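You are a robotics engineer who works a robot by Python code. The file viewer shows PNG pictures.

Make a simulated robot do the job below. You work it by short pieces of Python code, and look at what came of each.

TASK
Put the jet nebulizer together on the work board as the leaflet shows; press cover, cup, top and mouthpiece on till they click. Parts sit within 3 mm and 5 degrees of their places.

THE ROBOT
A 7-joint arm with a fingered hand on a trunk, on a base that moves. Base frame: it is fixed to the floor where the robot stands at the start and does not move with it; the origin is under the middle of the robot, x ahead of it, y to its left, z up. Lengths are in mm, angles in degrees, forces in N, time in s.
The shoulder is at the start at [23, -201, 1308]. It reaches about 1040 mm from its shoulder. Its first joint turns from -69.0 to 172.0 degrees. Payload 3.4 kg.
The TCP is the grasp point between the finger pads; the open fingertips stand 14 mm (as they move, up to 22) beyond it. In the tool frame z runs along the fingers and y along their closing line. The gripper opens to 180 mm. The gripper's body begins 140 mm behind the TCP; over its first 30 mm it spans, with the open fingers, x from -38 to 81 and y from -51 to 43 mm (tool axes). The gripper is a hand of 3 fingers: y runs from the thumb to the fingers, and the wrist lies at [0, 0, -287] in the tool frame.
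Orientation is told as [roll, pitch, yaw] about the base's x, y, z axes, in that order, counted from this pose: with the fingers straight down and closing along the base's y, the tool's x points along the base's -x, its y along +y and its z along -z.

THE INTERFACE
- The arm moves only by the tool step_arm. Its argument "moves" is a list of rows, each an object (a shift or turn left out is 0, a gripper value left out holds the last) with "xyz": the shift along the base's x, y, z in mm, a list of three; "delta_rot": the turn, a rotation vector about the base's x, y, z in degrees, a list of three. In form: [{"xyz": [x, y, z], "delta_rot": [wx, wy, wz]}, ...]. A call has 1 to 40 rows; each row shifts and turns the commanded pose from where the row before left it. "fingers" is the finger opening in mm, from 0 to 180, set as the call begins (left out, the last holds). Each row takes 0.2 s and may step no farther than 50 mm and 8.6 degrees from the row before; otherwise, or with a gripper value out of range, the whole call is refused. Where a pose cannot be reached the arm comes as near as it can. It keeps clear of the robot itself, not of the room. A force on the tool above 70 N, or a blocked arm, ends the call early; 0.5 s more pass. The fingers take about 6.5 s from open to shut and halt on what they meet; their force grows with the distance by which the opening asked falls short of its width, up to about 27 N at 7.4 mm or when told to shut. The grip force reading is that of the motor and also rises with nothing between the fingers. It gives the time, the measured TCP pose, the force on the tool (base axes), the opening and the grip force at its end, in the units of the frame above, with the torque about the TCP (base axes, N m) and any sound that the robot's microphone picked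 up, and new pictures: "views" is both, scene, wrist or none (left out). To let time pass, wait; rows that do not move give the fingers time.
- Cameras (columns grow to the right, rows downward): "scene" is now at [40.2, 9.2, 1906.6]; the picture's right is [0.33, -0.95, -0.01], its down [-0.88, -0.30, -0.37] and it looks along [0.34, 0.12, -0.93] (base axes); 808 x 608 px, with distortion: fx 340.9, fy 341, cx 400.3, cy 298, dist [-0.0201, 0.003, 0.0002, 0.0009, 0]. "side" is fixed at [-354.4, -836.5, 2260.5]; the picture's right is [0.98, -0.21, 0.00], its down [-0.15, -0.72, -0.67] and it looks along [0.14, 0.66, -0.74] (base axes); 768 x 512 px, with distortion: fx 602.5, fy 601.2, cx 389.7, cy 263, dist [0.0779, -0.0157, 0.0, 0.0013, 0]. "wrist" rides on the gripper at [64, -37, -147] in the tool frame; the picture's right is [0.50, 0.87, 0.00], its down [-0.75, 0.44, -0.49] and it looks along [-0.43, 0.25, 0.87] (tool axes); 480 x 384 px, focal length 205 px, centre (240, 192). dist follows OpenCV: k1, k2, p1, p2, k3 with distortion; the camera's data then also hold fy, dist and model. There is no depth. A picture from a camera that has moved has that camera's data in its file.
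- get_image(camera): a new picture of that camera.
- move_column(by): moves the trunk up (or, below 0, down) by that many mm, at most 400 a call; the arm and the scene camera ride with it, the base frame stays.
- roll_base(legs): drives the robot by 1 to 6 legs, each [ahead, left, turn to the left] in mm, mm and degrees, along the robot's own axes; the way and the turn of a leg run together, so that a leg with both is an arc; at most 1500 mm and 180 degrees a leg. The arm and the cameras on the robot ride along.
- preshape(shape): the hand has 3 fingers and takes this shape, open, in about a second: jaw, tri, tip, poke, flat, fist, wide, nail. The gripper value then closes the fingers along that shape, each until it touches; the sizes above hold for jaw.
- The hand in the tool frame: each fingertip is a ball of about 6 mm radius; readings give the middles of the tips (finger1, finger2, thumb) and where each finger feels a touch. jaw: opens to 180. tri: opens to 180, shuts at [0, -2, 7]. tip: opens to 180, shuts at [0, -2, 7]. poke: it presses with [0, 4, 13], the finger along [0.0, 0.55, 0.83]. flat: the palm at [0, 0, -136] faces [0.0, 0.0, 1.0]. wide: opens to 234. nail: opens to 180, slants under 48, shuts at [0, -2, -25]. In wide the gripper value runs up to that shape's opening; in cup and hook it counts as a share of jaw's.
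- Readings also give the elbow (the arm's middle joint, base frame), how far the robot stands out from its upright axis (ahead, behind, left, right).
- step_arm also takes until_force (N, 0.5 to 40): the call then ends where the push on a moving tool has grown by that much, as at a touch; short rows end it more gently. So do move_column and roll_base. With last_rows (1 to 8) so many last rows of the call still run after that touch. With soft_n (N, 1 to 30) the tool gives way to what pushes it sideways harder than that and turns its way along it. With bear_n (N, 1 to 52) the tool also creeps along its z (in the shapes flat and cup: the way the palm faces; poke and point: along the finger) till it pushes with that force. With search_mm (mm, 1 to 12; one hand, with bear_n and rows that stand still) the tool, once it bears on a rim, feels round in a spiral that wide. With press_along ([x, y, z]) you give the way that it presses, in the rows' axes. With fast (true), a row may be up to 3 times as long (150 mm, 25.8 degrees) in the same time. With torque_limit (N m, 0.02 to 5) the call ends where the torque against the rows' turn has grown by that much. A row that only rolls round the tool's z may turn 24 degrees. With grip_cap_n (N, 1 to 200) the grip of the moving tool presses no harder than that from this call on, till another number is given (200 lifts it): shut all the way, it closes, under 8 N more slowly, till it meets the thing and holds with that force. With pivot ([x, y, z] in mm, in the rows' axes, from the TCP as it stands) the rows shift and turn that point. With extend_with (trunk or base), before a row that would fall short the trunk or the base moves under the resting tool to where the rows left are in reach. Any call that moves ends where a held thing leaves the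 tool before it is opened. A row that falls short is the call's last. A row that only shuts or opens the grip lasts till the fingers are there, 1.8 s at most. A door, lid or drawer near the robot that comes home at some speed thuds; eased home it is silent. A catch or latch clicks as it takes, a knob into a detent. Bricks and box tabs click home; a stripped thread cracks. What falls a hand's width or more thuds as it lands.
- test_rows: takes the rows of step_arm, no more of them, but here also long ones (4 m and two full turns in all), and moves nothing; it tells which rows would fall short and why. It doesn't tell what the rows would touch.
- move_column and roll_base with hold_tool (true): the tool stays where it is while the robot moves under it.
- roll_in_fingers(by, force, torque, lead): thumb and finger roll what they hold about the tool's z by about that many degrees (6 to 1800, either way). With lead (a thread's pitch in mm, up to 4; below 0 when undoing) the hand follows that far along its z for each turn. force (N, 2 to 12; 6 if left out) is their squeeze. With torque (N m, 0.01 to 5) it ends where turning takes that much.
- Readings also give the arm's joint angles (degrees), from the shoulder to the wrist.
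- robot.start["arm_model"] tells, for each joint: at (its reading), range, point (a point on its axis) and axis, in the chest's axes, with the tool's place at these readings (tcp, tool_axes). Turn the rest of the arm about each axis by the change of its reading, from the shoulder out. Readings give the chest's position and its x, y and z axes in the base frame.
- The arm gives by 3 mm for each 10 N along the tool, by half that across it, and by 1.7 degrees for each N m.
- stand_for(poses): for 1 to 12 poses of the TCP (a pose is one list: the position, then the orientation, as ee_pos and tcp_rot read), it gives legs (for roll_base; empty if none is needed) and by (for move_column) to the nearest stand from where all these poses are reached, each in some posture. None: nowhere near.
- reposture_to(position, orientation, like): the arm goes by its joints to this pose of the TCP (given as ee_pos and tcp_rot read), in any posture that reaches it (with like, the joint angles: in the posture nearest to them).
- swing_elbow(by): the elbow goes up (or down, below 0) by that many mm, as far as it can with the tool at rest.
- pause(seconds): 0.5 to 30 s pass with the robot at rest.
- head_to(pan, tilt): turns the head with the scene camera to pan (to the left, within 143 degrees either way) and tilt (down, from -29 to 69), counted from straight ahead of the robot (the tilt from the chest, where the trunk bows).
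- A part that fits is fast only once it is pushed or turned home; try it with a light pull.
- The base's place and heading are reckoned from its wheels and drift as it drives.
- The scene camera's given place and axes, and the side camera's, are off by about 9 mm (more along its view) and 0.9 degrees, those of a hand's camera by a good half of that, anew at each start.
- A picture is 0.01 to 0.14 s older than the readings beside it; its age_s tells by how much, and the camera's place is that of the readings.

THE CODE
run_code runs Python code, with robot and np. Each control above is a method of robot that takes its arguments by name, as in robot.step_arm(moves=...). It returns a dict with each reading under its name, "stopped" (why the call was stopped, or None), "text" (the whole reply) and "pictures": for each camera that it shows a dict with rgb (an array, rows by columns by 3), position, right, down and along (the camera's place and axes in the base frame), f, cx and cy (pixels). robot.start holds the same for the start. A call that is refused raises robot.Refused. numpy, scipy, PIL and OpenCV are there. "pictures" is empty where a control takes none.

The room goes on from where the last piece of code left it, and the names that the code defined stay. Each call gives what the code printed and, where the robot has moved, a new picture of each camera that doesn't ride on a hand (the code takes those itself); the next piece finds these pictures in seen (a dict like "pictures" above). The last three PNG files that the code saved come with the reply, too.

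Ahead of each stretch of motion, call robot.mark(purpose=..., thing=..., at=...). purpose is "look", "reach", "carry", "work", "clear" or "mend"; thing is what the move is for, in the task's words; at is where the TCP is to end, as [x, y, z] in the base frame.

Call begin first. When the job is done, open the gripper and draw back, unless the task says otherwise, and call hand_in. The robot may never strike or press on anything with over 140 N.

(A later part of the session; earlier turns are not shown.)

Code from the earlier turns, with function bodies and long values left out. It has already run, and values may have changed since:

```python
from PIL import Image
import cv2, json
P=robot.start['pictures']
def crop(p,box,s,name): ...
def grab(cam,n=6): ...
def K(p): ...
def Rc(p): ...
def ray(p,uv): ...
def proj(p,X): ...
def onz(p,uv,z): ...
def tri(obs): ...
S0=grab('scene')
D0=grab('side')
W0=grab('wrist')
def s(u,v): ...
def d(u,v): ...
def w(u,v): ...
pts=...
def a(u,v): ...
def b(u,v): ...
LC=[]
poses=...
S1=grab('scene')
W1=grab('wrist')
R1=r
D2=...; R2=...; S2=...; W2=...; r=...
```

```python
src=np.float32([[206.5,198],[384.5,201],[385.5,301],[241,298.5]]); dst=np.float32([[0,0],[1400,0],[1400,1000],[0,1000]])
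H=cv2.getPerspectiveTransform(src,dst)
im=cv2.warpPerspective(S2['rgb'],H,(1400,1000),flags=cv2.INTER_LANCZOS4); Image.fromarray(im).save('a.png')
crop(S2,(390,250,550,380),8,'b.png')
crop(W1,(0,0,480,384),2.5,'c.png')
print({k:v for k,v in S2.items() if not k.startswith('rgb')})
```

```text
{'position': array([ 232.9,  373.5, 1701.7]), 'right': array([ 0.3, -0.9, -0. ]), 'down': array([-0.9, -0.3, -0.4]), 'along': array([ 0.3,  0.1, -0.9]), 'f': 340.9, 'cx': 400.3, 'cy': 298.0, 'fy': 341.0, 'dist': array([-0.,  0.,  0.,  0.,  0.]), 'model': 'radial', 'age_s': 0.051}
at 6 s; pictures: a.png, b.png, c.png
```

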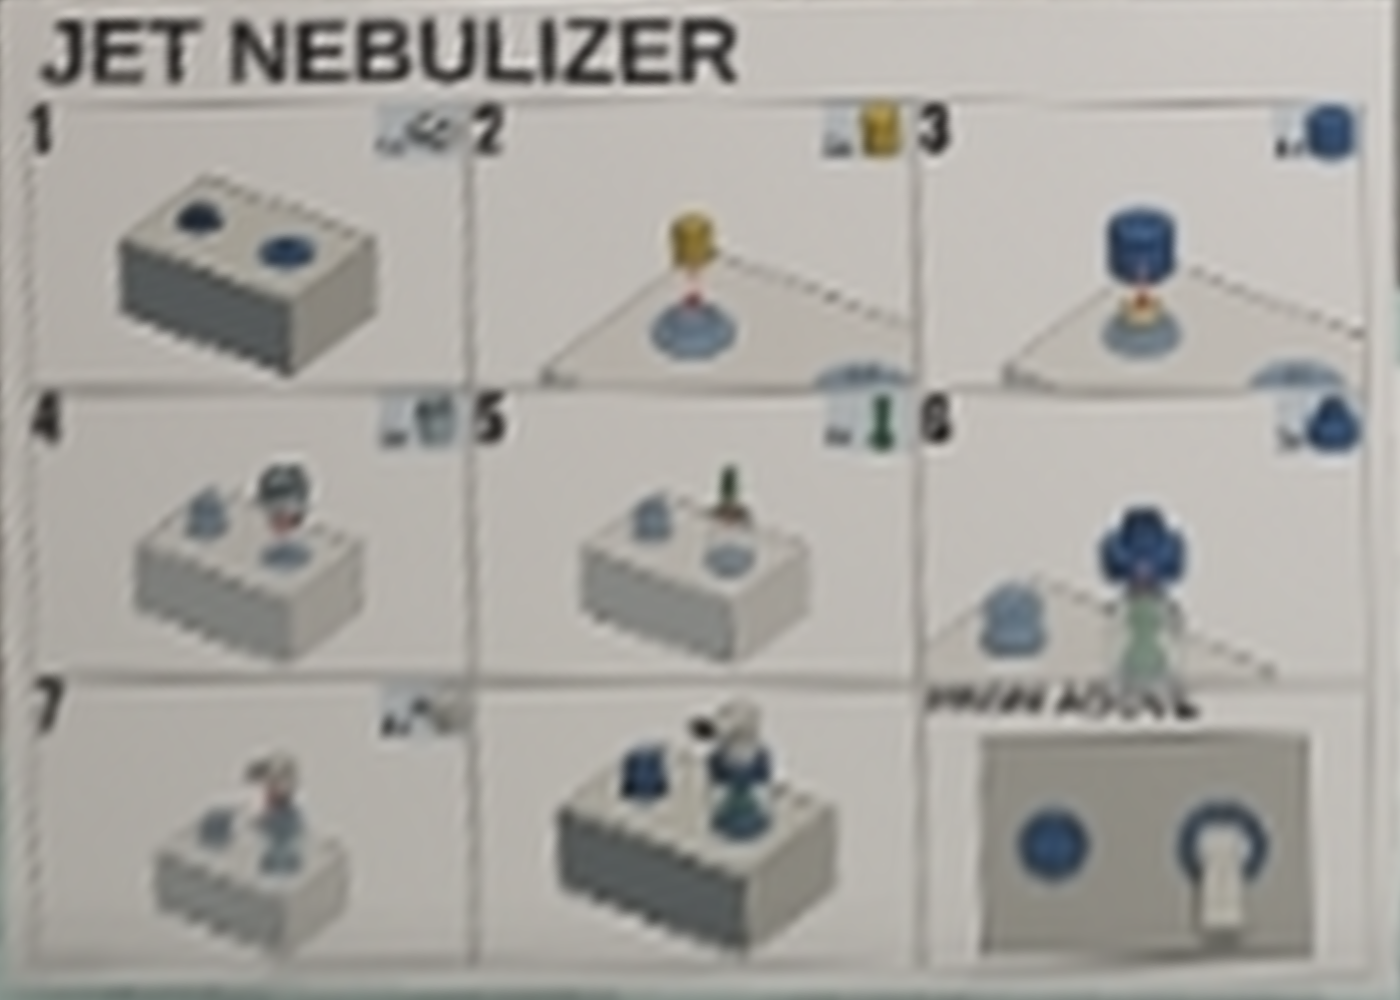

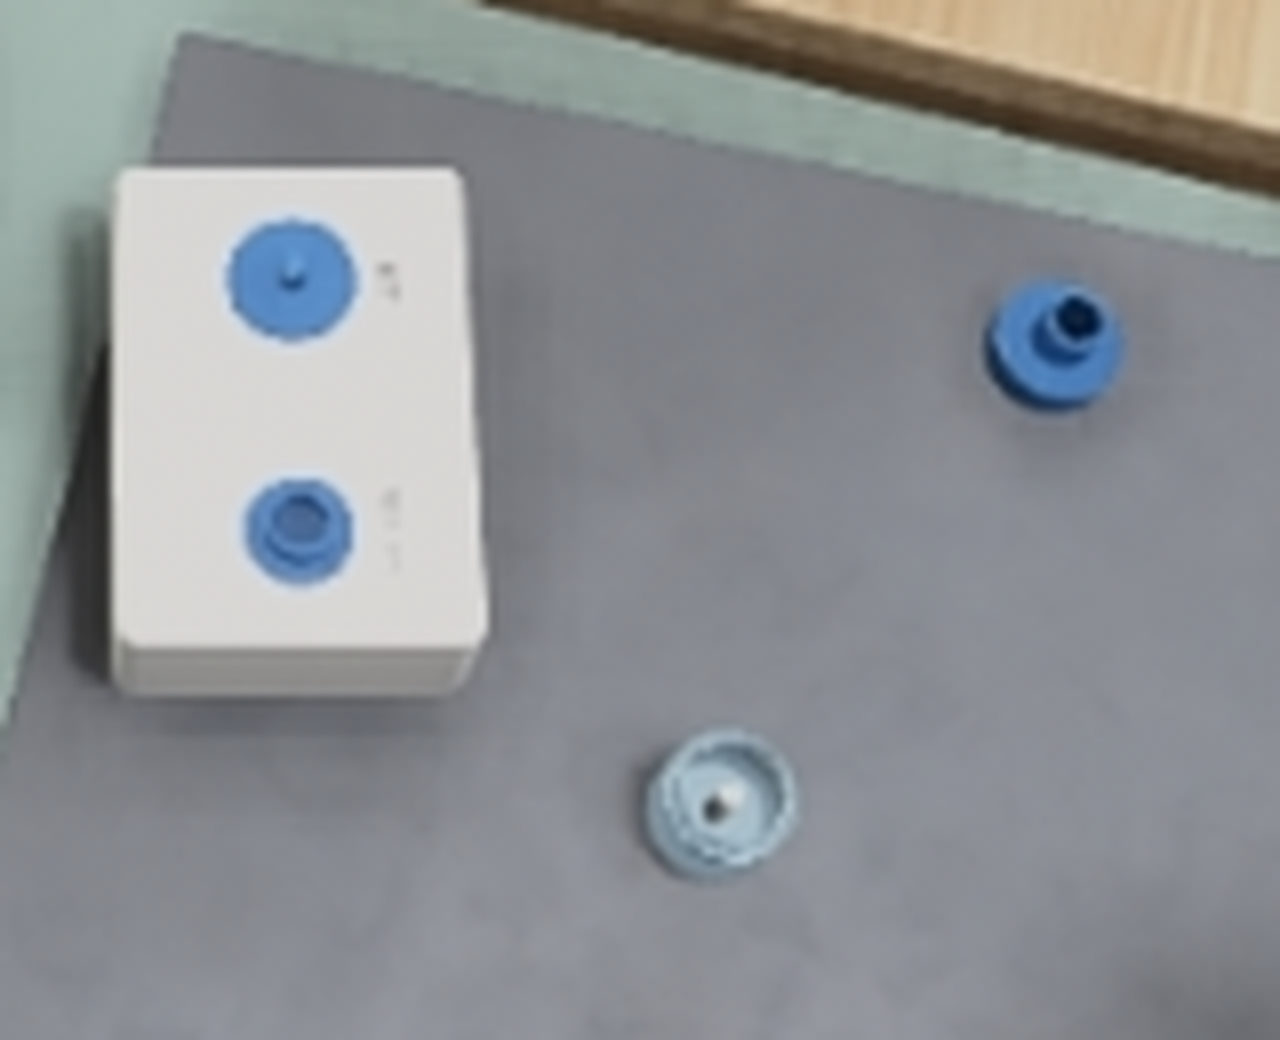

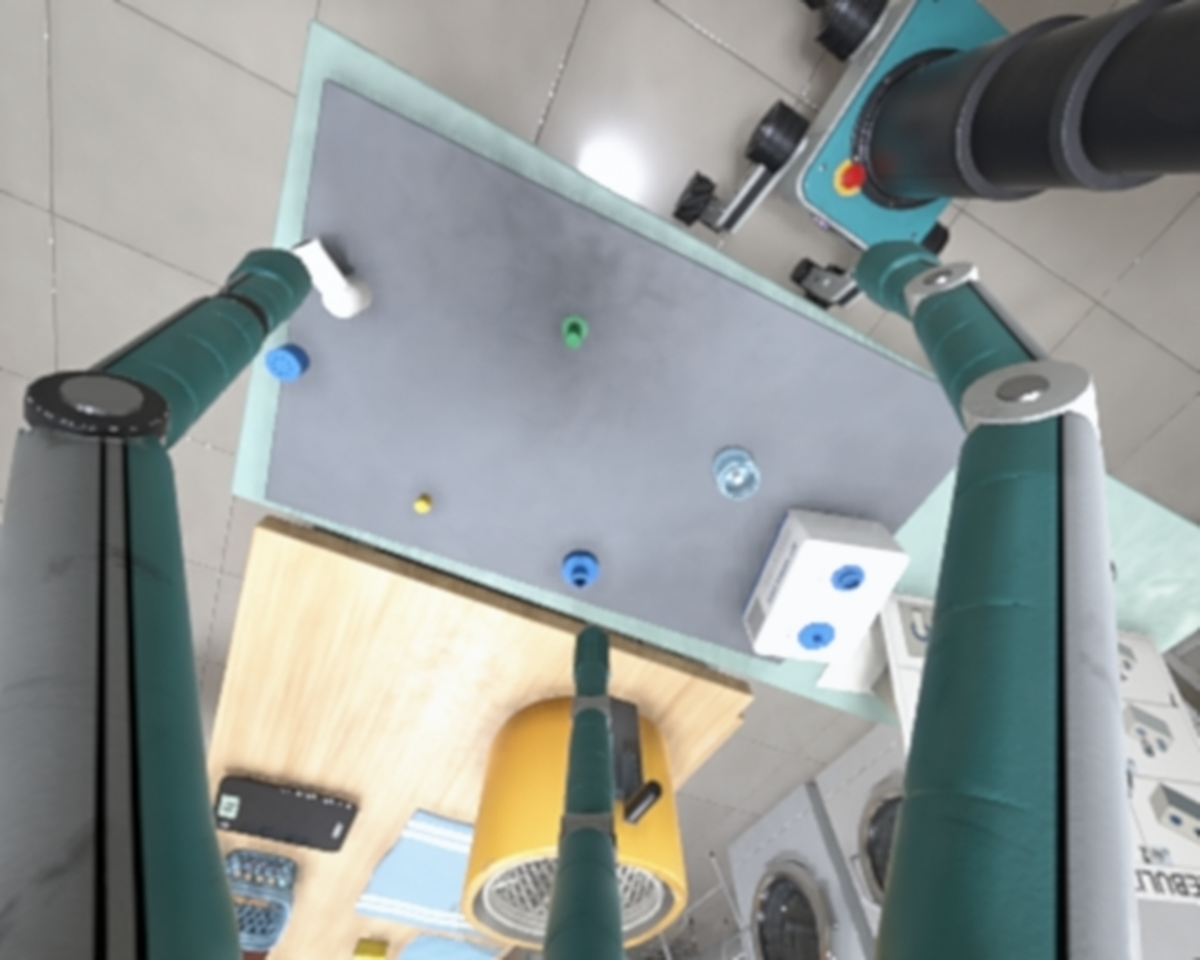

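```python
from scipy.optimize import least_squares
from scipy.spatial.transform import Rotation as Rot
V={'S0':S0,'S1':S1,'S2':S2,'W0':W0,'W1':W1,'W2':W2,'D2':D2}
def tiles(items,name,half=14,sc=10,cols=4):
    ims=[]
    for lab,p,uv in items:
        u,v=int(round(uv[0])),int(round(uv[1]))
        im=np.array(Image.fromarray(p['rgb']).crop((u-half,v-half,u+half,v+half)).resize((2*half*sc,2*half*sc),Image.BICUBIC))
        cv2.putText(im,f"{lab} {u-half},{v-half}",(3,14),0,.5,(255,0,0),1); ims.append(im)
    while len(ims)%cols: ims.append(np.zeros_like(ims[0]))
    Image.fromarray(np.vstack([np.hstack(ims[i:i+cols]) for i in range(0,len(ims),cols)])).save(name)
sift=cv2.SIFT_create(contrastThreshold=0.01)
def feats(p,up=2):
    g=cv2.cvtColor(cv2.resize(p['rgb'],None,fx=up,fy=up,interpolation=cv2.INTER_CUBIC),cv2.COLOR_RGB2GRAY)
    k,de=sift.detectAndCompute(g,None)
    return (np.array([x.pt for x in k])-0.25+.5)/up-.5,de,np.array([x.size for x in k])/up
F={k:feats(p) for k,p in V.items()}
bf=cv2.BFMatcher()
import itertools
M={}
for k1,k2 in itertools.combinations(V,2):
    ms=bf.knnMatch(F[k1][1],F[k2][1],k=2); g=[]
    for m,n in ms:
        if m.distance<0.75*n.distance and F[k1][2][m.queryIdx]<8:
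            u1,u2=F[k1][0][m.queryIdx],F[k2][0][m.trainIdx]
            try: X,e=tri([(V[k1],u1),(V[k2],u2)])
            except: continue
            if e[0]<20 and -60<X[2]<1100 and X[0]>300 and np.linalg.norm(X-V[k1]['position'])>250: g.append((m.queryIdx,m.trainIdx))
    M[k1,k2]=g; print(k1,k2,len(g))
crop(S2,(370,240,680,490),4,'a.png');crop(S1,(370,190,650,420),4,'b.png');crop(D2,(540,210,768,460),4,'c.png')
```

```text
S0 S1 418
S0 S2 370
S0 W0 18
S0 W1 56
S0 W2 9
S0 D2 109
S1 S2 581
S1 W0 12
S1 W1 28
S1 W2 4
S1 D2 85
S2 W0 10
S2 W1 26
S2 W2 5
S2 D2 86
W0 W1 18
W0 W2 13
W0 D2 6
W1 W2 20
W1 D2 13
W2 D2 6
at 6 s; pictures: a.png, b.png, c.png
```

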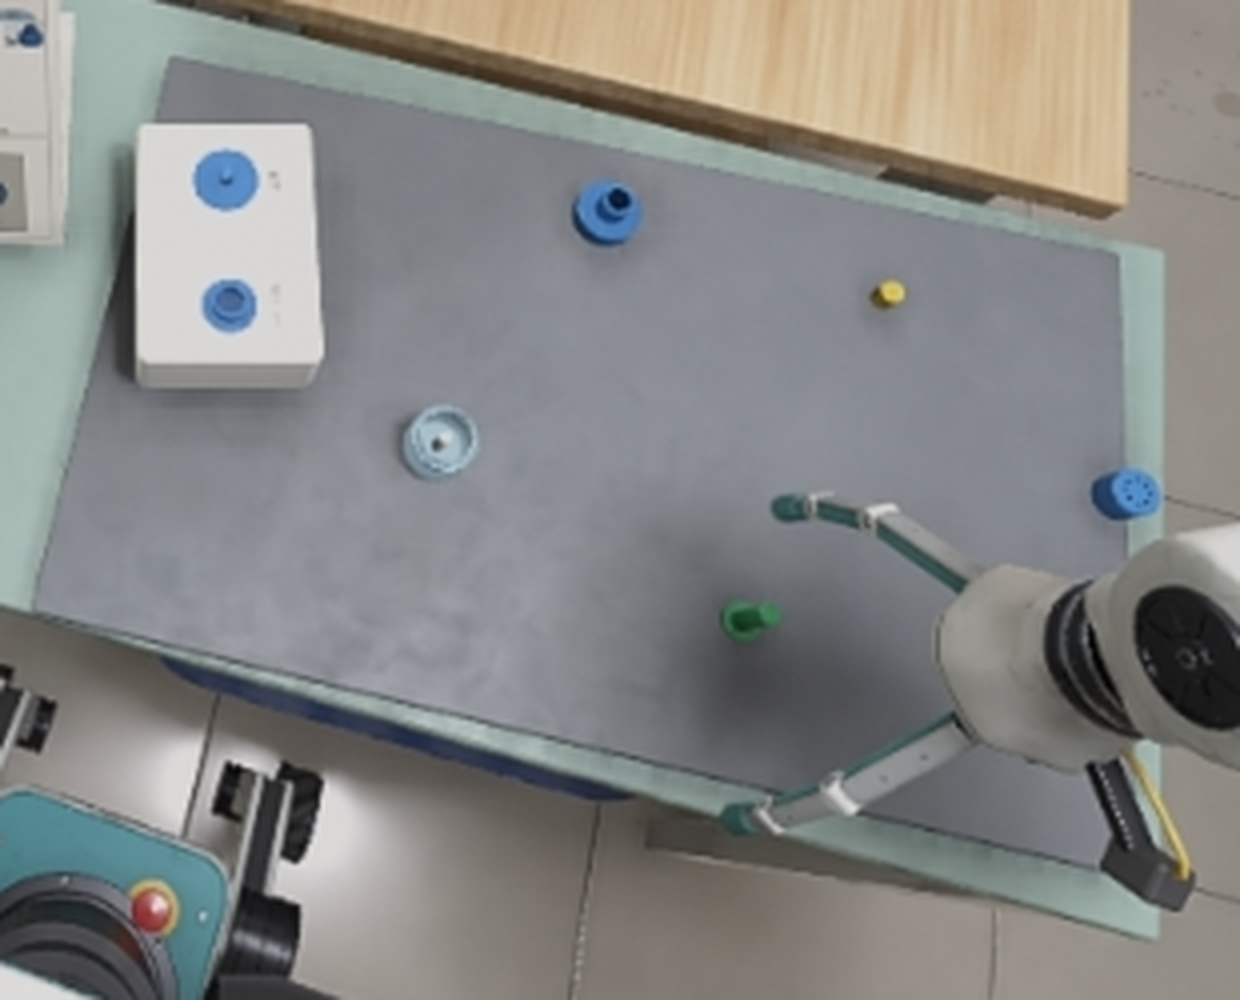

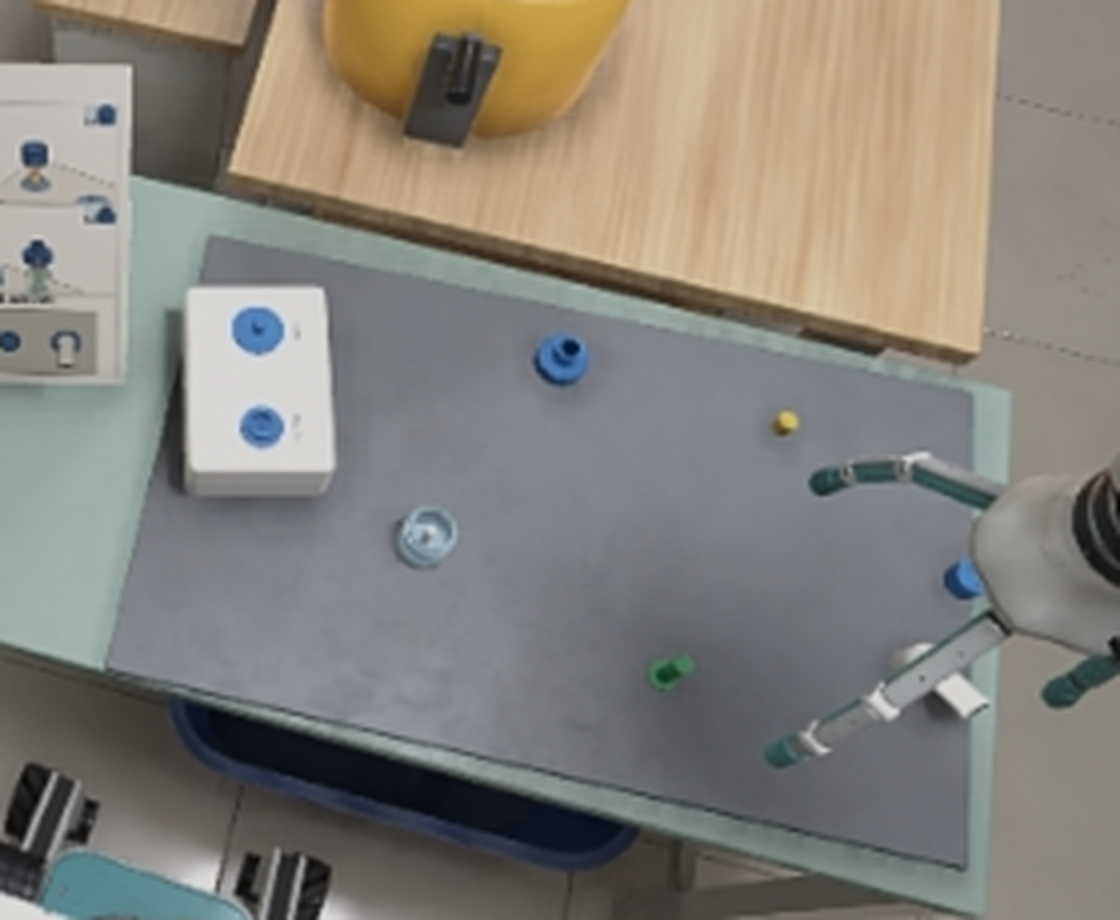

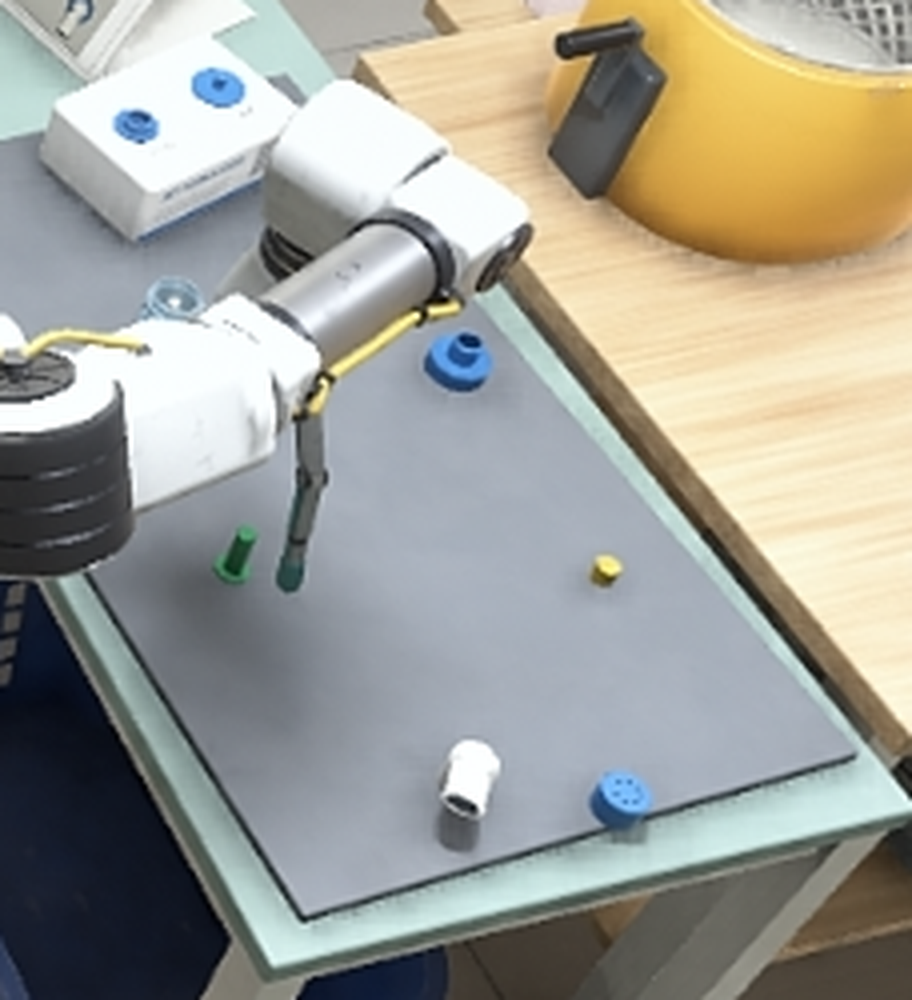

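```python
def s2(u,v): return (370+u/4-.5,240+v/4-.5)
def s1(u,v): return (370+u/4-.5,190+v/4-.5)
def d2(u,v): return (540+u/4-.5,210+v/4-.5)
MP={
'green top':dict(S0=s(689,554),D2=d(358,690),W0=w(848,545),W1=w(573,340),W2=w(555,430),S1=s1(684,664),S2=s2(768,614)),
'green base':dict(S0=s(684,577),D2=d(342,735),W0=w(832,524),W1=w(574,329),W2=w(559,403),S1=s1(665,675),S2=s2(741,620)),
'top top':dict(S0=s(601,198),D2=d(636,452),W0=w(795,703),W1=w(580,579),S1=s1(569,347),S2=s2(618,199)),
'cover top':dict(S0=s(1063,459),D2=d2(625,792),W0=w(598,552),W1=w(283,365),S2=s2(1137,491)),
'filter top':dict(S0=s(861,286),D2=d2(608,566),W0=w(674,647),W1=w(421,506),W2=w(342,643),S1=s1(789,421),S2=s2(893,292)),
'cup rim':dict(S0=s(409,403),D2=d(268,398),W1=w(740,479),W2=w(806,622),S1=s1(431,533),S2=s2(445,438)),
'outlet disc':dict(S0=s(215,174),D2=d(323,135),W1=w(816,636),S1=s1(258,331),S2=s2(226,180)),
'filt disc':dict(S0=s(206,283),D2=d(221,183),W1=w(847,577),S1=s1(262,428),S2=s2(230,306)),
'mat FL':dict(S0=s(203,82),D2=d(408,117),S1=s1(209,235),S2=s2(171,56)),
'mat FR':dict(S0=s(1094,260),W0=w(539,637),W1=w(265,499),S1=s1(973,393),S2=s2(1118,254),D2=d2(857,753)),
'mat NR':dict(S0=s(1025,797),W0=w(685,364),W1=w(325,80),S1=s1(966,866),D2=d2(305,916)),
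'mat NL':dict(S0=s(27,571),S1=s1(105,666),S2=s2(34,609),W2=w(1187,522)),
'tab NR':dict(S0=s(1044,850),W0=w(678,323),W1=w(313,20),S2=s2(1158,938),D2=d2(274,966)),
'tab FR':dict(S0=s(1144,258),W0=w(506,632),W1=w(233,492),S1=s1(1010,390),S2=s2(1164,251)),
}
def Rtool(rot):
    return Rot.from_euler('xyz',rot,degrees=True).as_matrix()@np.diag([-1.,1,-1])
def tipw(r,i): return np.array(r['ee_pos'])+Rtool(r['tcp_rot'])@np.array(r['fingertips'][i])
KN=[('S1',s1(779,754),tipw(R1,0)),('S1',s1(823,482),tipw(R1,1)),('S1',s1(1058,692),tipw(R1,2)),('S2',s2(737,819),tipw(R2,0)),('S2',s2(786,508),tipw(R2,1)),('D2',d2(289,580),tipw(R2,2))]
def corr(p,e,od=None):
    q=dict(p);R=Rc(p);pos=np.array(p['position'],float)+R.T@e[:3];R=Rot.from_rotvec(np.radians(e[3:6])).as_matrix()@R
    if od is not None:
        Z=Rot.from_euler('z',od[2],degrees=True).as_matrix();pos=Z@pos+[od[0],od[1],0];R=R@Z.T
    q['position']=pos;q['right'],q['down'],q['along']=R;return q
# normalised observations
def nrm(p,uv):
    d_=p.get('dist',None); d_=np.zeros(5) if d_ is None else np.array(d_,float)
    x=cv2.undistortPoints(np.array(uv,float).reshape(-1,1,2),K(p),d_)[:,0];x=np.c_[x,np.ones(len(x))];return x/np.linalg.norm(x,axis=1)[:,None]
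PM={k:(nrm(V[k[0]],F[k[0]][0][[a_ for a_,b_ in g]]),nrm(V[k[1]],F[k[1]][0][[b_ for a_,b_ in g]])) for k,g in M.items() if len(g)>15}
def cams(x):
    return {k:corr(p,{'S':x[0:6],'W':x[6:12],'D':x[12:18]}[k[0]],x[18:21] if k[1:]=='0' else None) for k,p in V.items()}
def res(x,out=False):
    C=cams(x);r=[];X={}
    for n,o in MP.items():
        X[n]=tri([(C[k],uv) for k,uv in o.items()])[0]
        e=np.concatenate([proj(C[k],X[n])[0]-uv for k,uv in o.items()]);r.append(e/.4)
        if out: print(n,X[n],np.abs(e).max().round(2))
    for k,uv,Xw in KN:
        r.append((proj(C[k],Xw)[0]-uv)/.7)
        if out: print(k,r[-1]*.7)
    z=np.array([X[n][2] for n in ['mat FL','mat FR','mat NR','mat NL']]);r.append((z-z.mean())/1.5)
    for (k1,k2),(a1,a2) in PM.items():
        v1=a1@Rc(C[k1]);v2=a2@Rc(C[k2]);t=C[k2]['position']-C[k1]['position'];t/=np.linalg.norm(t)
        n1=np.cross(t,v1);n2=np.cross(t,v2)
        e=np.sum(n1*v2,1)/np.sqrt((n1**2).sum(1)/C[k2]['f']**2+(n2**2).sum(1)/C[k1]['f']**2);r.append(e/.6)
        if out: print(k1,k2,np.median(np.abs(e)).round(2))
    r.append(x/np.array([6,6,9,.6,.6,.6,3,3,5,.35,.35,.35,8,8,10,.7,.7,.7,8,8,.5]))
    return np.concatenate(r)
sol=least_squares(res,np.zeros(21),loss='soft_l1',diff_step=None,x_scale=np.array([6,6,9,.6,.6,.6]*3+[8,8,.5]))
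sol=least_squares(res,sol.x,loss='cauchy',f_scale=2)
np.set_printoptions(precision=2,suppress=True)
print(sol.x);res(sol.x,True);XB=sol.x
```

```text
[ 6.51 -4.2   5.73  0.04 -0.36  0.05  4.62  2.48  3.53  0.11 -0.17 -0.43
  5.15  5.1  -5.31 -0.41 -0.08  0.16 -0.85 -8.46 -0.07]
green top [451.34  21.99 836.65] 0.41
green base [451.84  21.31 794.2 ] 0.37
top top [701.28 163.44 822.05] 0.67
cover top [ 612.89 -204.04  811.88] 0.52
filter top [703.17 -35.97 807.16] 0.38
cup rim [493.72 237.37 836.22] 0.59
outlet disc [606.14 422.66 867.73] 0.32
filt disc [523.26 394.15 867.14] 0.24
mat FL [724.79 498.15 787.97] 0.18
mat FR [ 793.77 -195.    788.61] 0.34
mat NR [ 379.98 -236.02  788.26] 0.38
mat NL [310.71 455.42 790.23] 0.59
tab NR [ 350.72 -259.77  776.46] 0.48
tab FR [ 815.96 -233.99  776.08] 0.47
S1 [-0.18 -0.69]
S1 [0.36 0.37]
S1 [-0.93  0.18]
S2 [-0.09 -0.38]
S2 [0.78 0.41]
D2 [ 0.13 -0.39]
S0 S1 0.11
S0 S2 0.11
S0 W0 0.19
S0 W1 0.42
S0 D2 0.11
S1 S2 0.12
S1 W1 0.46
S1 D2 0.15
S2 W1 0.38
S2 D2 0.2
W0 W1 0.97
W1 W2 0.29
at 6 s; pictures: none, as the robot has not moved
```

```python
ST={'r':R2}
def brief(r):
    print({k:r.get(k) for k in ['stopped','time_s','ee_pos','tcp_rot','ft_force','torque','finger_gap','finger_force','fingertips','joint angles']})
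    known=['time_s','ee_pos','tcp_rot','ft_force','torque','finger_gap','finger_force','shape','fingertips','joint angles','elbow','trunk travel','robot x','stands out','chest','head pan']
    for l in r['text'].split('\n'):
        if not any(l.startswith(k) for k in known): print('  >>',l)
def step(moves,**kw):
    r=robot.step_arm(moves=moves,**kw);ST['r']=r;brief(r);return r
def plan(way,yaw=None,n=None,vmax=40,start=None,Rt=None):
    r=ST['r'];p0=np.array(r['ee_pos'] if start is None else start,float)
    W=np.vstack([p0]+[np.array(x,float) for x in way])
    for _ in range(4):   # round the corners
        if len(W)>2:
            Q=[W[0]]
            for i in range(len(W)-1):
                if i>0: Q.append(.75*W[i]+.25*W[i+1])
                if i<len(W)-2: Q.append(.25*W[i]+.75*W[i+1])
            W=np.vstack(Q+[W[-1]])
    L=np.r_[0,np.cumsum(np.linalg.norm(np.diff(W,axis=0),axis=1))]
    if Rt is None and yaw is not None: Rt=Rtool([0,0,yaw])
    rv=np.zeros(3) if Rt is None else np.degrees(Rot.from_matrix(Rt@Rtool(r['tcp_rot']).T).as_rotvec())
    m=int(np.ceil(max(L[-1]*1.5/vmax,np.linalg.norm(rv)*1.5/8,2)));n=max(n or 0,m)
    t=np.linspace(0,1,n+1);u=3*t**2-2*t**3
    Pn=np.c_[[np.interp(u*L[-1],L,W[:,i]) for i in range(3)]].T
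    return [{'xyz':(Pn[i+1]-Pn[i]).tolist(),'delta_rot':(rv*(u[i+1]-u[i])).tolist()} for i in range(n)]
def go(way,yaw=None,n=None,vmax=40,Rt=None,**kw): return step(plan(way,yaw,n,vmax,Rt=Rt),**kw)
RD={'W1':R1,'W2':R2}
def snap(name,n=6,show=True):
    V[name]=grab('wrist',n);RD[name]=ST['r']
    if show: crop(V[name],(0,0,480,384),2.5,'w.png')
    return V[name]
robot.mark(purpose="reach",thing="filter",at=[703,-36,810])
mv=plan([[620,-25,945],[703,-36,860]],yaw=30,n=22)
print(robot.test_rows(moves=mv)['text'])
step(mv,fingers=50);snap('W3');
```

```text
every row is in reach
fingertips at the last pose, as now bent (base frame): [[607.0, -34.0, 853.0], [751.0, 49.0, 854.0], [751.0, -117.0, 853.0]]
{'stopped': None, 'time_s': 11.6, 'ee_pos': [702.9, -34.2, 861.2], 'tcp_rot': [0.0, 0.1, 29.8], 'ft_force': [-0.6, -0.8, 0.4], 'torque': [0.0, 0.0, -0.01], 'finger_gap': 49.1, 'finger_force': 0.2, 'fingertips': [[26.7, 16.3, 8.2], [-27.4, 15.7, 7.9], [0.2, -31.4, 6.9]], 'joint angles': [-41.2, 136.6, 23.9, 71.6, -50.0, 68.5, 64.2]}
  >> joints allow a turn about the tool's z of: [120.0, -240.0]
at 12 s; pictures: scene, side, w.png
```

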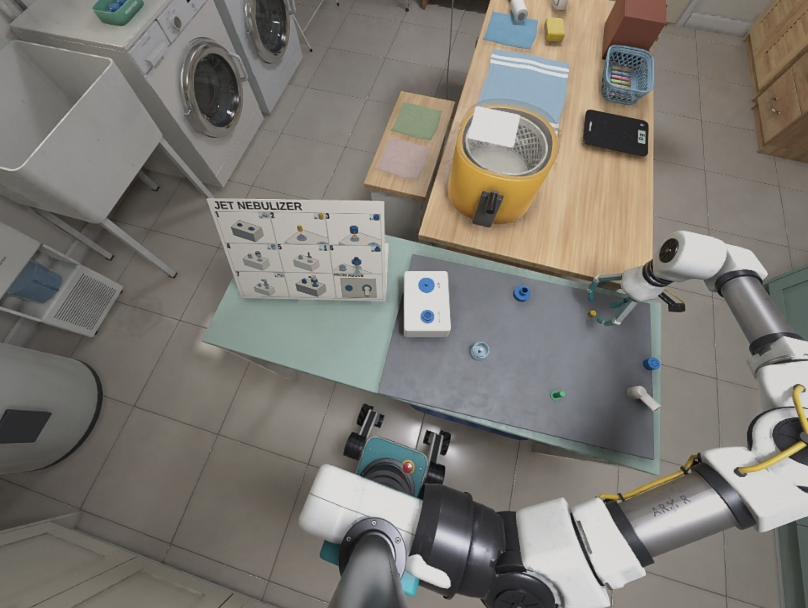

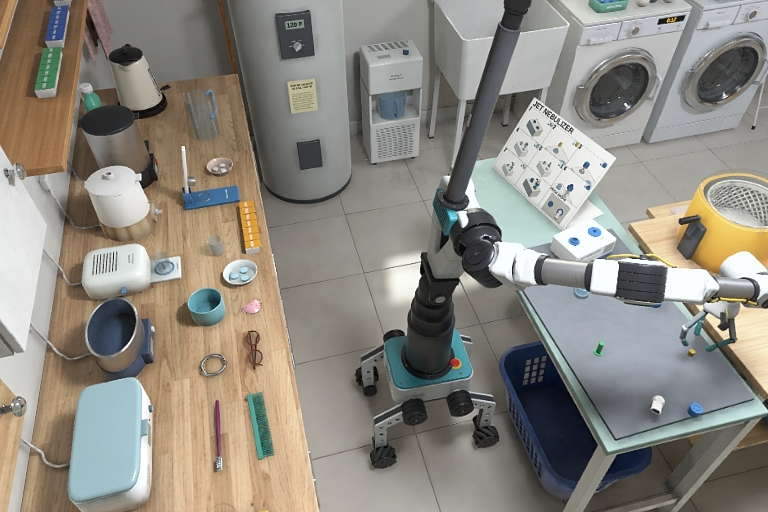

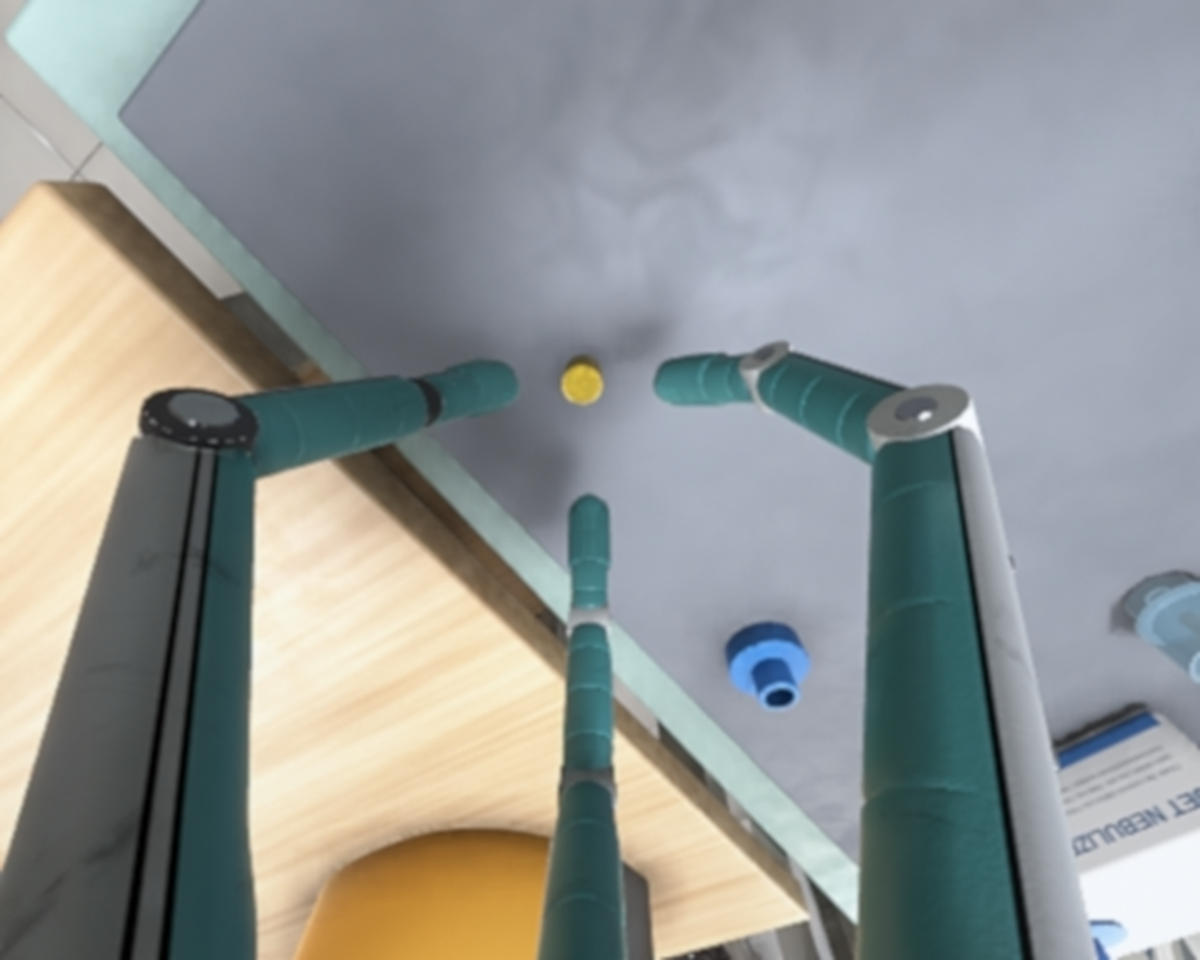

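```python
V['S3']=grab('scene');V['D3']=grab('side');RD['S3']=RD['D3']=ST['r']
crop(V['W3'],(180,125,290,225),10,'a.png')
crop(V['W3'],(277,237,337,297),14,'b.png')
crop(V['S3'],(570,260,680,420),7,'c.png')
C=cams(XB)
print(onz(C['W3'],w(582,385),807), proj(C['W3'],[tipw(ST['r'],i) for i in range(3)]), proj(C['S3'],[tipw(ST['r'],i) for i in range(3)]))
for k in ['W1','W2','W3']:
    r=RD[k];Rt=Rtool(r['tcp_rot']);print(Rt.T@(V[k]['position']-r['ee_pos']),(Rc(V[k])@Rt).round(4).tolist())
```

```text
[703.1  -36.81 807.  ] [[267.48 156.92]
 [233.39 207.13]
 [197.01 156.92]] [[599.49 317.4 ]
 [591.8  298.38]
 [612.6  304.67]]
[  62.69  -36.67 -148.95] [[0.5006, 0.8657, -0.0001], [-0.7537, 0.4357, -0.4921], [-0.4259, 0.2464, 0.8706]]
[  62.88  -35.43 -146.94] [[0.4984, 0.867, -0.0], [-0.7541, 0.4335, -0.4933], [-0.4277, 0.2459, 0.8698]]
[  64.97  -36.34 -145.99] [[0.4992, 0.8665, 0.0014], [-0.7532, 0.4348, -0.4936], [-0.4283, 0.2454, 0.8697]]
at 12 s; pictures: a.png, b.png, c.png
```

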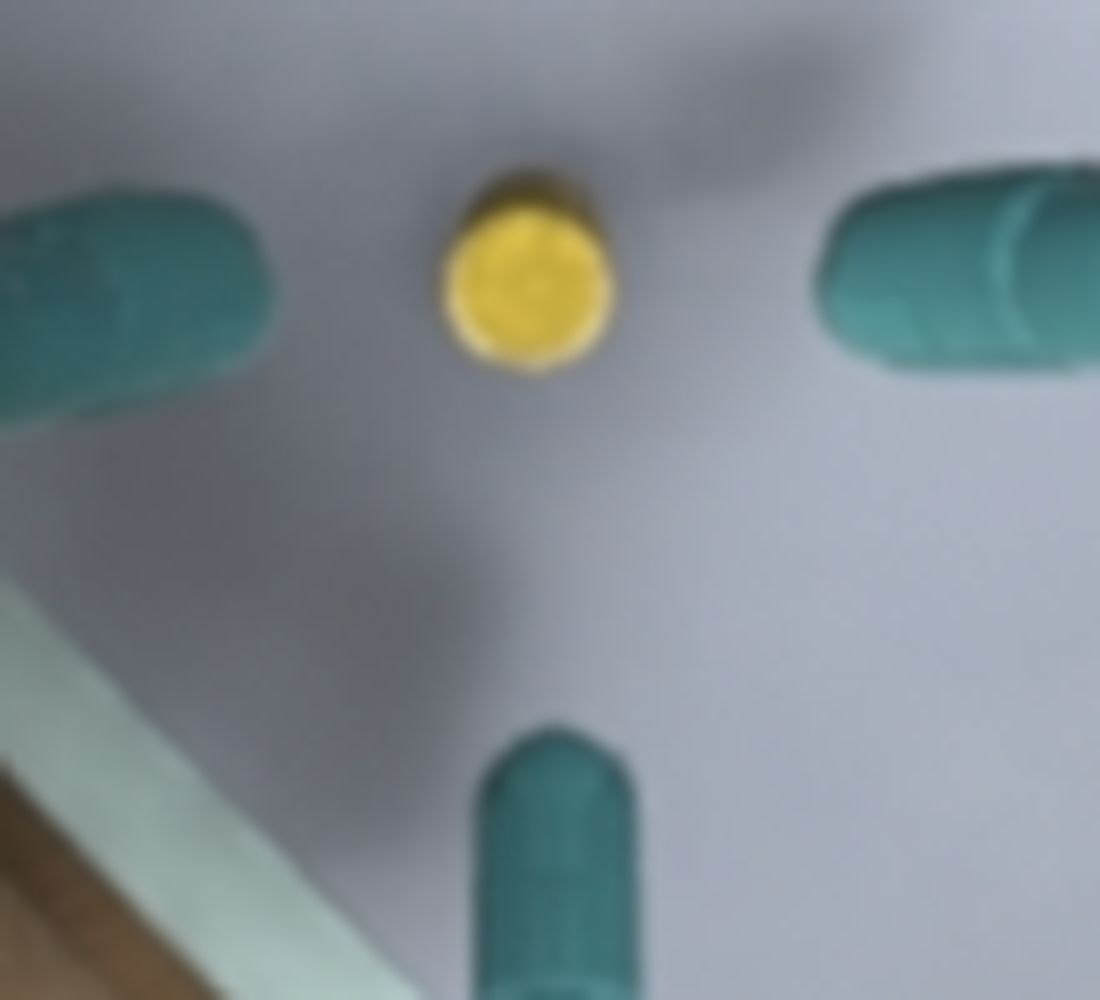

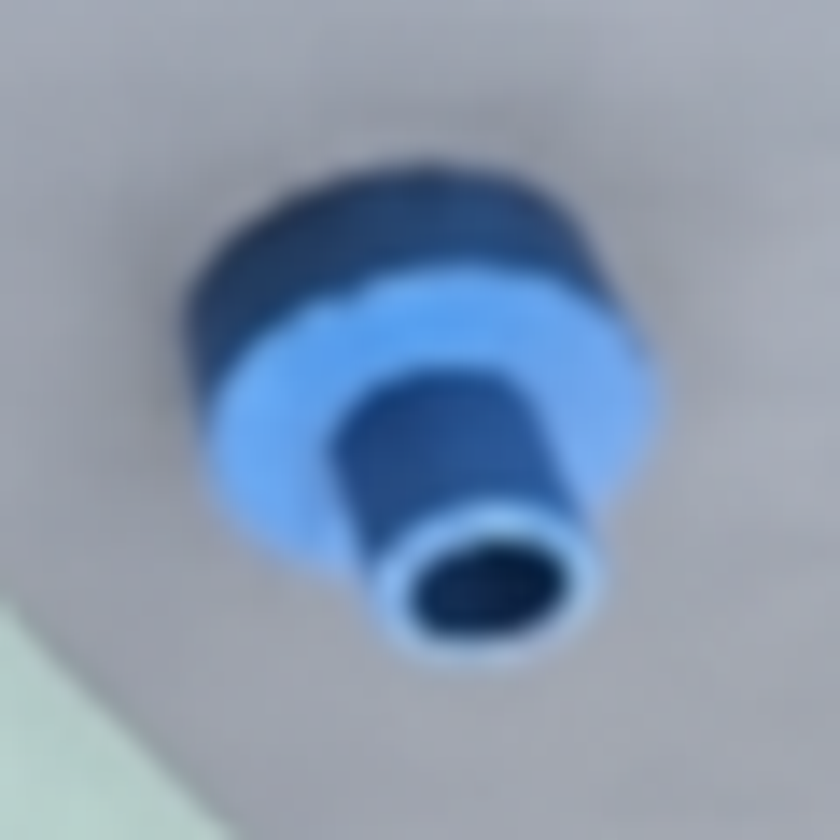

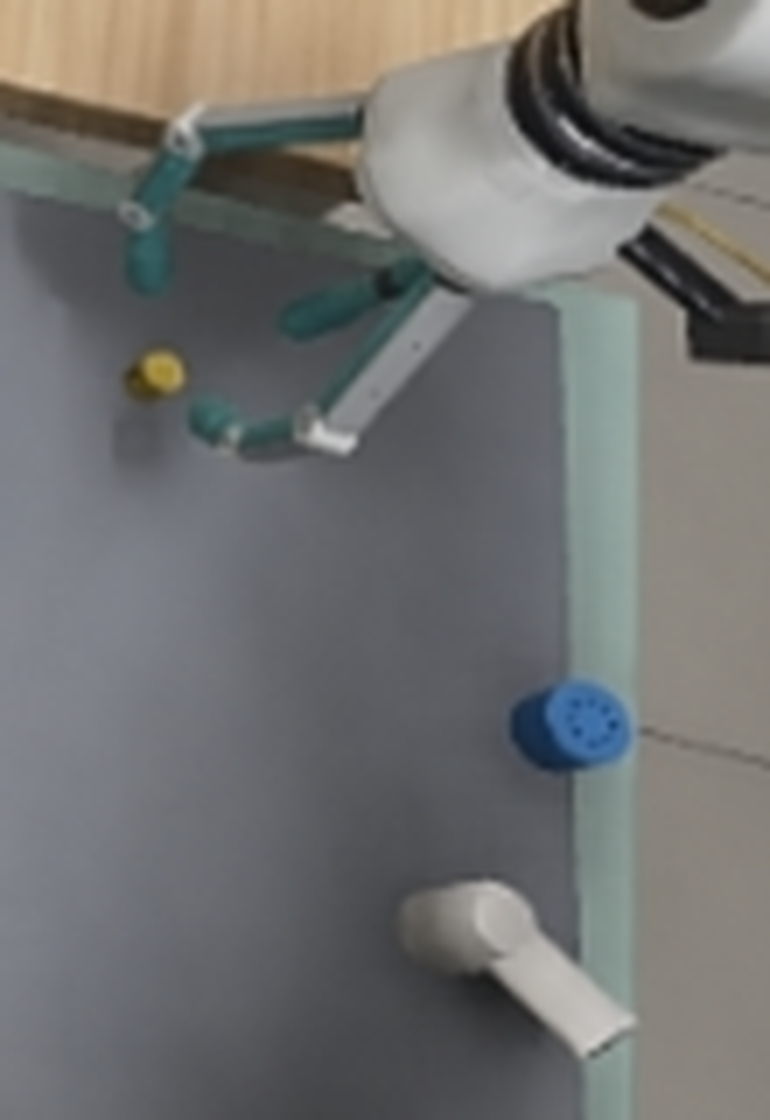

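```python
r=robot.get_image(camera='wrist');print(r['text']);print(r.keys())
print({k:v for k,v in r['pictures']['wrist'].items() if k!='rgb'})
print(V['W3']['position'])
print(robot.test_rows(moves=[{'xyz':[0,0,0]}]))
r=robot.start;Rt=Rtool(r['tcp_rot']);print(Rt.T@(P['wrist']['position']-r['ee_pos']),Rt.T@(W0['position']-r['ee_pos']))
```

```text
taken
dict_keys(['stopped', 'text', 'taken', 'pictures'])
{'position': array([ 664.8,  -97.9, 1007.3]), 'right': array([-0.86,  0.5 , -0.  ]), 'down': array([0.44, 0.75, 0.49]), 'along': array([ 0.25,  0.42, -0.87]), 'f': 205.2, 'cx': 240.0, 'cy': 192.0, 'age_s': 0.039}
[ 664.8  -97.9 1007.3]
{'stopped': None, 'text': 'every row is in reach\nfingertips at the last pose, as now bent (base frame): [[672.0, -34.0, 852.0], [718.0, -7.0, 853.0], [718.0, -61.0, 853.0]]', 'every row is in reach': '', 'fingertips at the last pose, as now bent (base frame)': [[672.0, -34.0, 852.0], [718.0, -7.0, 853.0], [718.0, -61.0, 853.0]], 'pictures': {}}
[  63.39  -37.51 -147.89] [  63.39  -37.51 -147.89]
at 12 s; pictures: scene, side
```

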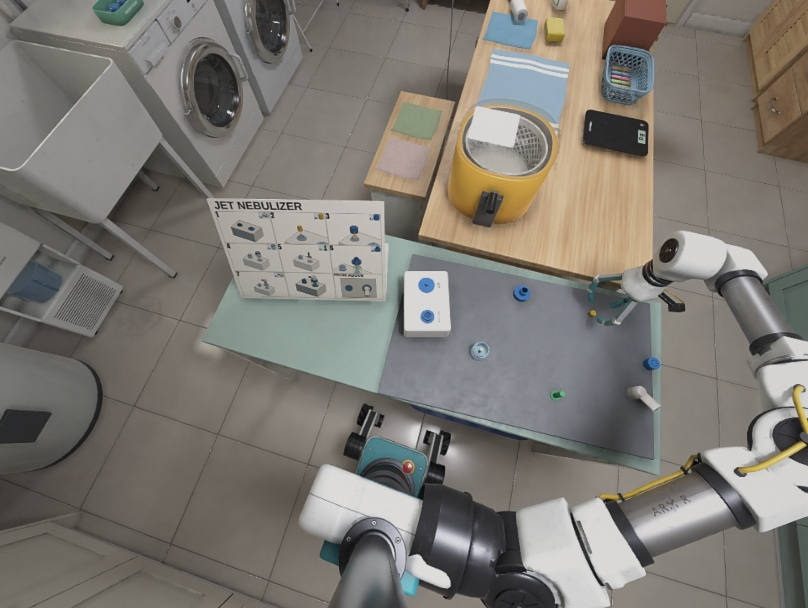

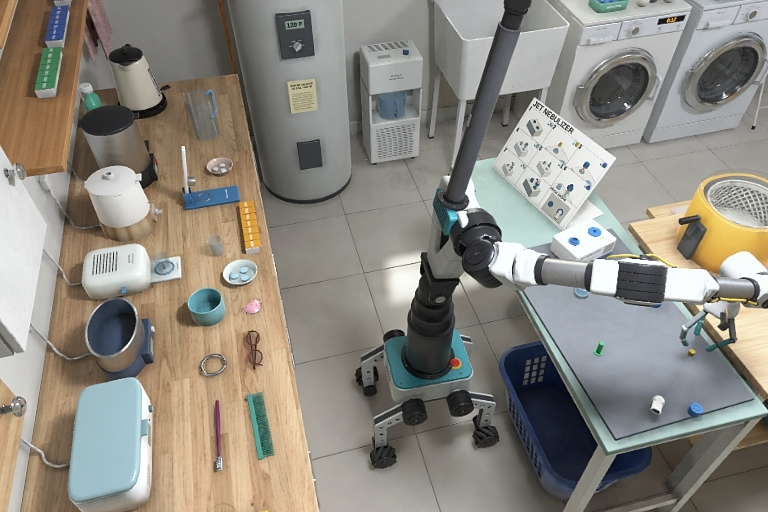

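```python
from scipy.ndimage import map_coordinates
CT=np.array([63.75,-36.8,-147.3]);CR=Rc({'right':[.5,.8660,0],'down':[-.7535,.4350,-.4930],'along':[-.4270,.2465,.8700]})
def tcp_of(p):
    Rt=Rc(p).T@CR;return np.array(p['position'])-Rt@CT,Rt
def eul(Rt): return Rot.from_matrix(Rt@np.diag([-1.,1,-1])).as_euler('xyz',degrees=True)
def sync():
    p=robot.get_image(camera='wrist')['pictures']['wrist'];t,Rt=tcp_of(p);r=dict(ST['r']);r['ee_pos']=t;r['tcp_rot']=eul(Rt);ST['r']=r;print('  cam-TCP',t,eul(Rt));return t
def step(moves,**kw):
    r=robot.step_arm(moves=moves,**kw);ST['r']=r;brief(r);sync();return r
sync()
def tipc(k,r,i):
    t,Rt=tcp_of(V[k]);return t+Rt@np.array(r['fingertips'][i])
R3=ST['r']
def s3(u,v): return (570+u/7-.5,260+v/7-.5)
KN=[('S1',s1(779,754),tipc('W1',R1,0)),('S1',s1(823,482),tipc('W1',R1,1)),('S1',s1(1058,692),tipc('W1',R1,2)),('S2',s2(737,819),tipc('W2',R2,0)),('S2',s2(786,508),tipc('W2',R2,1)),('D2',d2(289,580),tipc('W2',R2,2)),
('S3',s3(205,413),tipc('W3',R3,0)),('S3',s3(150,278),tipc('W3',R3,1)),('S3',s3(296,322),tipc('W3',R3,2)),
('W3',(268.7,153.2),tipc('W3',R3,0)),('W3',(235.1,204.0),tipc('W3',R3,1)),('W3',(199.5,153.3),tipc('W3',R3,2))]
MP['filter top']['W3']=(232.4,153.2);MP['top top']['W3']=(277+487/14-.5,237+586/14-.5);MP['mat FR']['W3']=w(118,117);MP['tab FR']['W3']=w(4,37)
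sol=least_squares(res,XB,loss='soft_l1',f_scale=2);XB=sol.x;print(XB);res(XB,True);C=cams(XB)
def circ(c,r,z,n=72,a0=0,a1=360):
    t=np.radians(np.linspace(a0,a1,n));return np.c_[c[0]+r*np.cos(t),c[1]+r*np.sin(t),np.full(n,z)]
def over(p,curves,half=30,sc=12,ctr=None):
    U=[proj(p,c) for c in curves];m=np.vstack(U);c=(m.min(0)+m.max(0))/2 if ctr is None else ctr
    u,v=int(round(c[0]))-half,int(round(c[1]))-half
    im=np.array(Image.fromarray(p['rgb']).crop((u,v,u+2*half,v+2*half)).resize((2*half*sc,)*2,Image.BICUBIC))
    for q in U:
        for x,y in (q-[u,v]+.5)*sc: cv2.circle(im,(int(x),int(y)),1,(255,0,0),-1)
    return im
def sheet(ims,name,cols=3):
    ims=[cv2.resize(i,ims[0].shape[:2][::-1]) for i in ims]
    while len(ims)%cols: ims.append(np.zeros_like(ims[0]))
    Image.fromarray(np.vstack([np.hstack(ims[i:i+cols]) for i in range(0,len(ims),cols)])).save(name)
XX={n:tri([(C[k],uv) for k,uv in o.items()])[0] for n,o in MP.items()}
f=XX['filter top'];t=XX['top top'];fd=XX['filt disc'];od=XX['outlet disc']
fc=[circ(f,9,f[2],30),circ(f,9,789,30)];tc=[circ(t,10,t[2],30),circ(t,10,804,30),circ(t,24,804),circ(t,24,789)]
sc_=[circ(fd,17,fd[2],40),circ(fd,12,fd[2]+10,30)];oc=[circ(od,21,od[2],40),circ(od,4,od[2]+10,12)]
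sheet([over(C['W3'],fc,20,12),over(C['W2'],fc,10,24),over(C['W3'],tc,24,10),over(C['D2'],sc_,10,24),over(C['S2'],sc_,10,24),over(C['W1'],sc_,10,24)],'a.png')
```

```text
cam-TCP [701.89 -34.46 859.94] [-0.05  0.03 29.75]
[ 7.18 -5.88  5.57  0.03 -0.36 -0.01  3.8   4.13  2.78  0.09 -0.19 -0.53
  5.95  3.96 -4.41 -0.43 -0.11  0.11 -1.19 -8.08 -0.07]
green top [452.44  22.11 838.18] 0.48
green base [452.92  21.44 795.77] 0.28
top top [702.03 163.14 823.96] 0.7
cover top [ 613.64 -203.92  813.24] 0.47
filter top [704.04 -36.17 808.55] 0.35
cup rim [495.09 237.34 837.62] 0.6
outlet disc [607.58 422.35 869.28] 0.39
filt disc [524.71 393.96 868.69] 0.26
mat FL [726.27 497.73 789.41] 0.17
mat FR [ 794.62 -195.05  789.78] 0.74
mat NR [ 380.77 -235.62  789.81] 0.44
mat NL [312.36 455.4  792.1 ] 0.65
tab NR [ 351.55 -259.29  777.89] 0.45
tab FR [ 816.26 -234.09  777.59] 0.86
S1 [-0.08 -0.56]
S1 [0.31 0.39]
S1 [-0.79  0.16]
S2 [-0.99 -0.49]
S2 [-0.    0.42]
D2 [-0.31 -0.36]
S3 [ 0.17 -0.11]
S3 [0.37 0.16]
S3 [0.29 0.16]
W3 [0.36 0.33]
W3 [-0.01 -0.19]
W3 [-0.22  0.28]
S0 S1 0.1
S0 S2 0.11
S0 W0 0.18
S0 W1 0.39
S0 D2 0.11
S1 S2 0.12
S1 W1 0.5
S1 D2 0.15
S2 W1 0.42
S2 D2 0.2
W0 W1 1.01
W1 W2 0.29
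at 12 s; pictures: a.png
```

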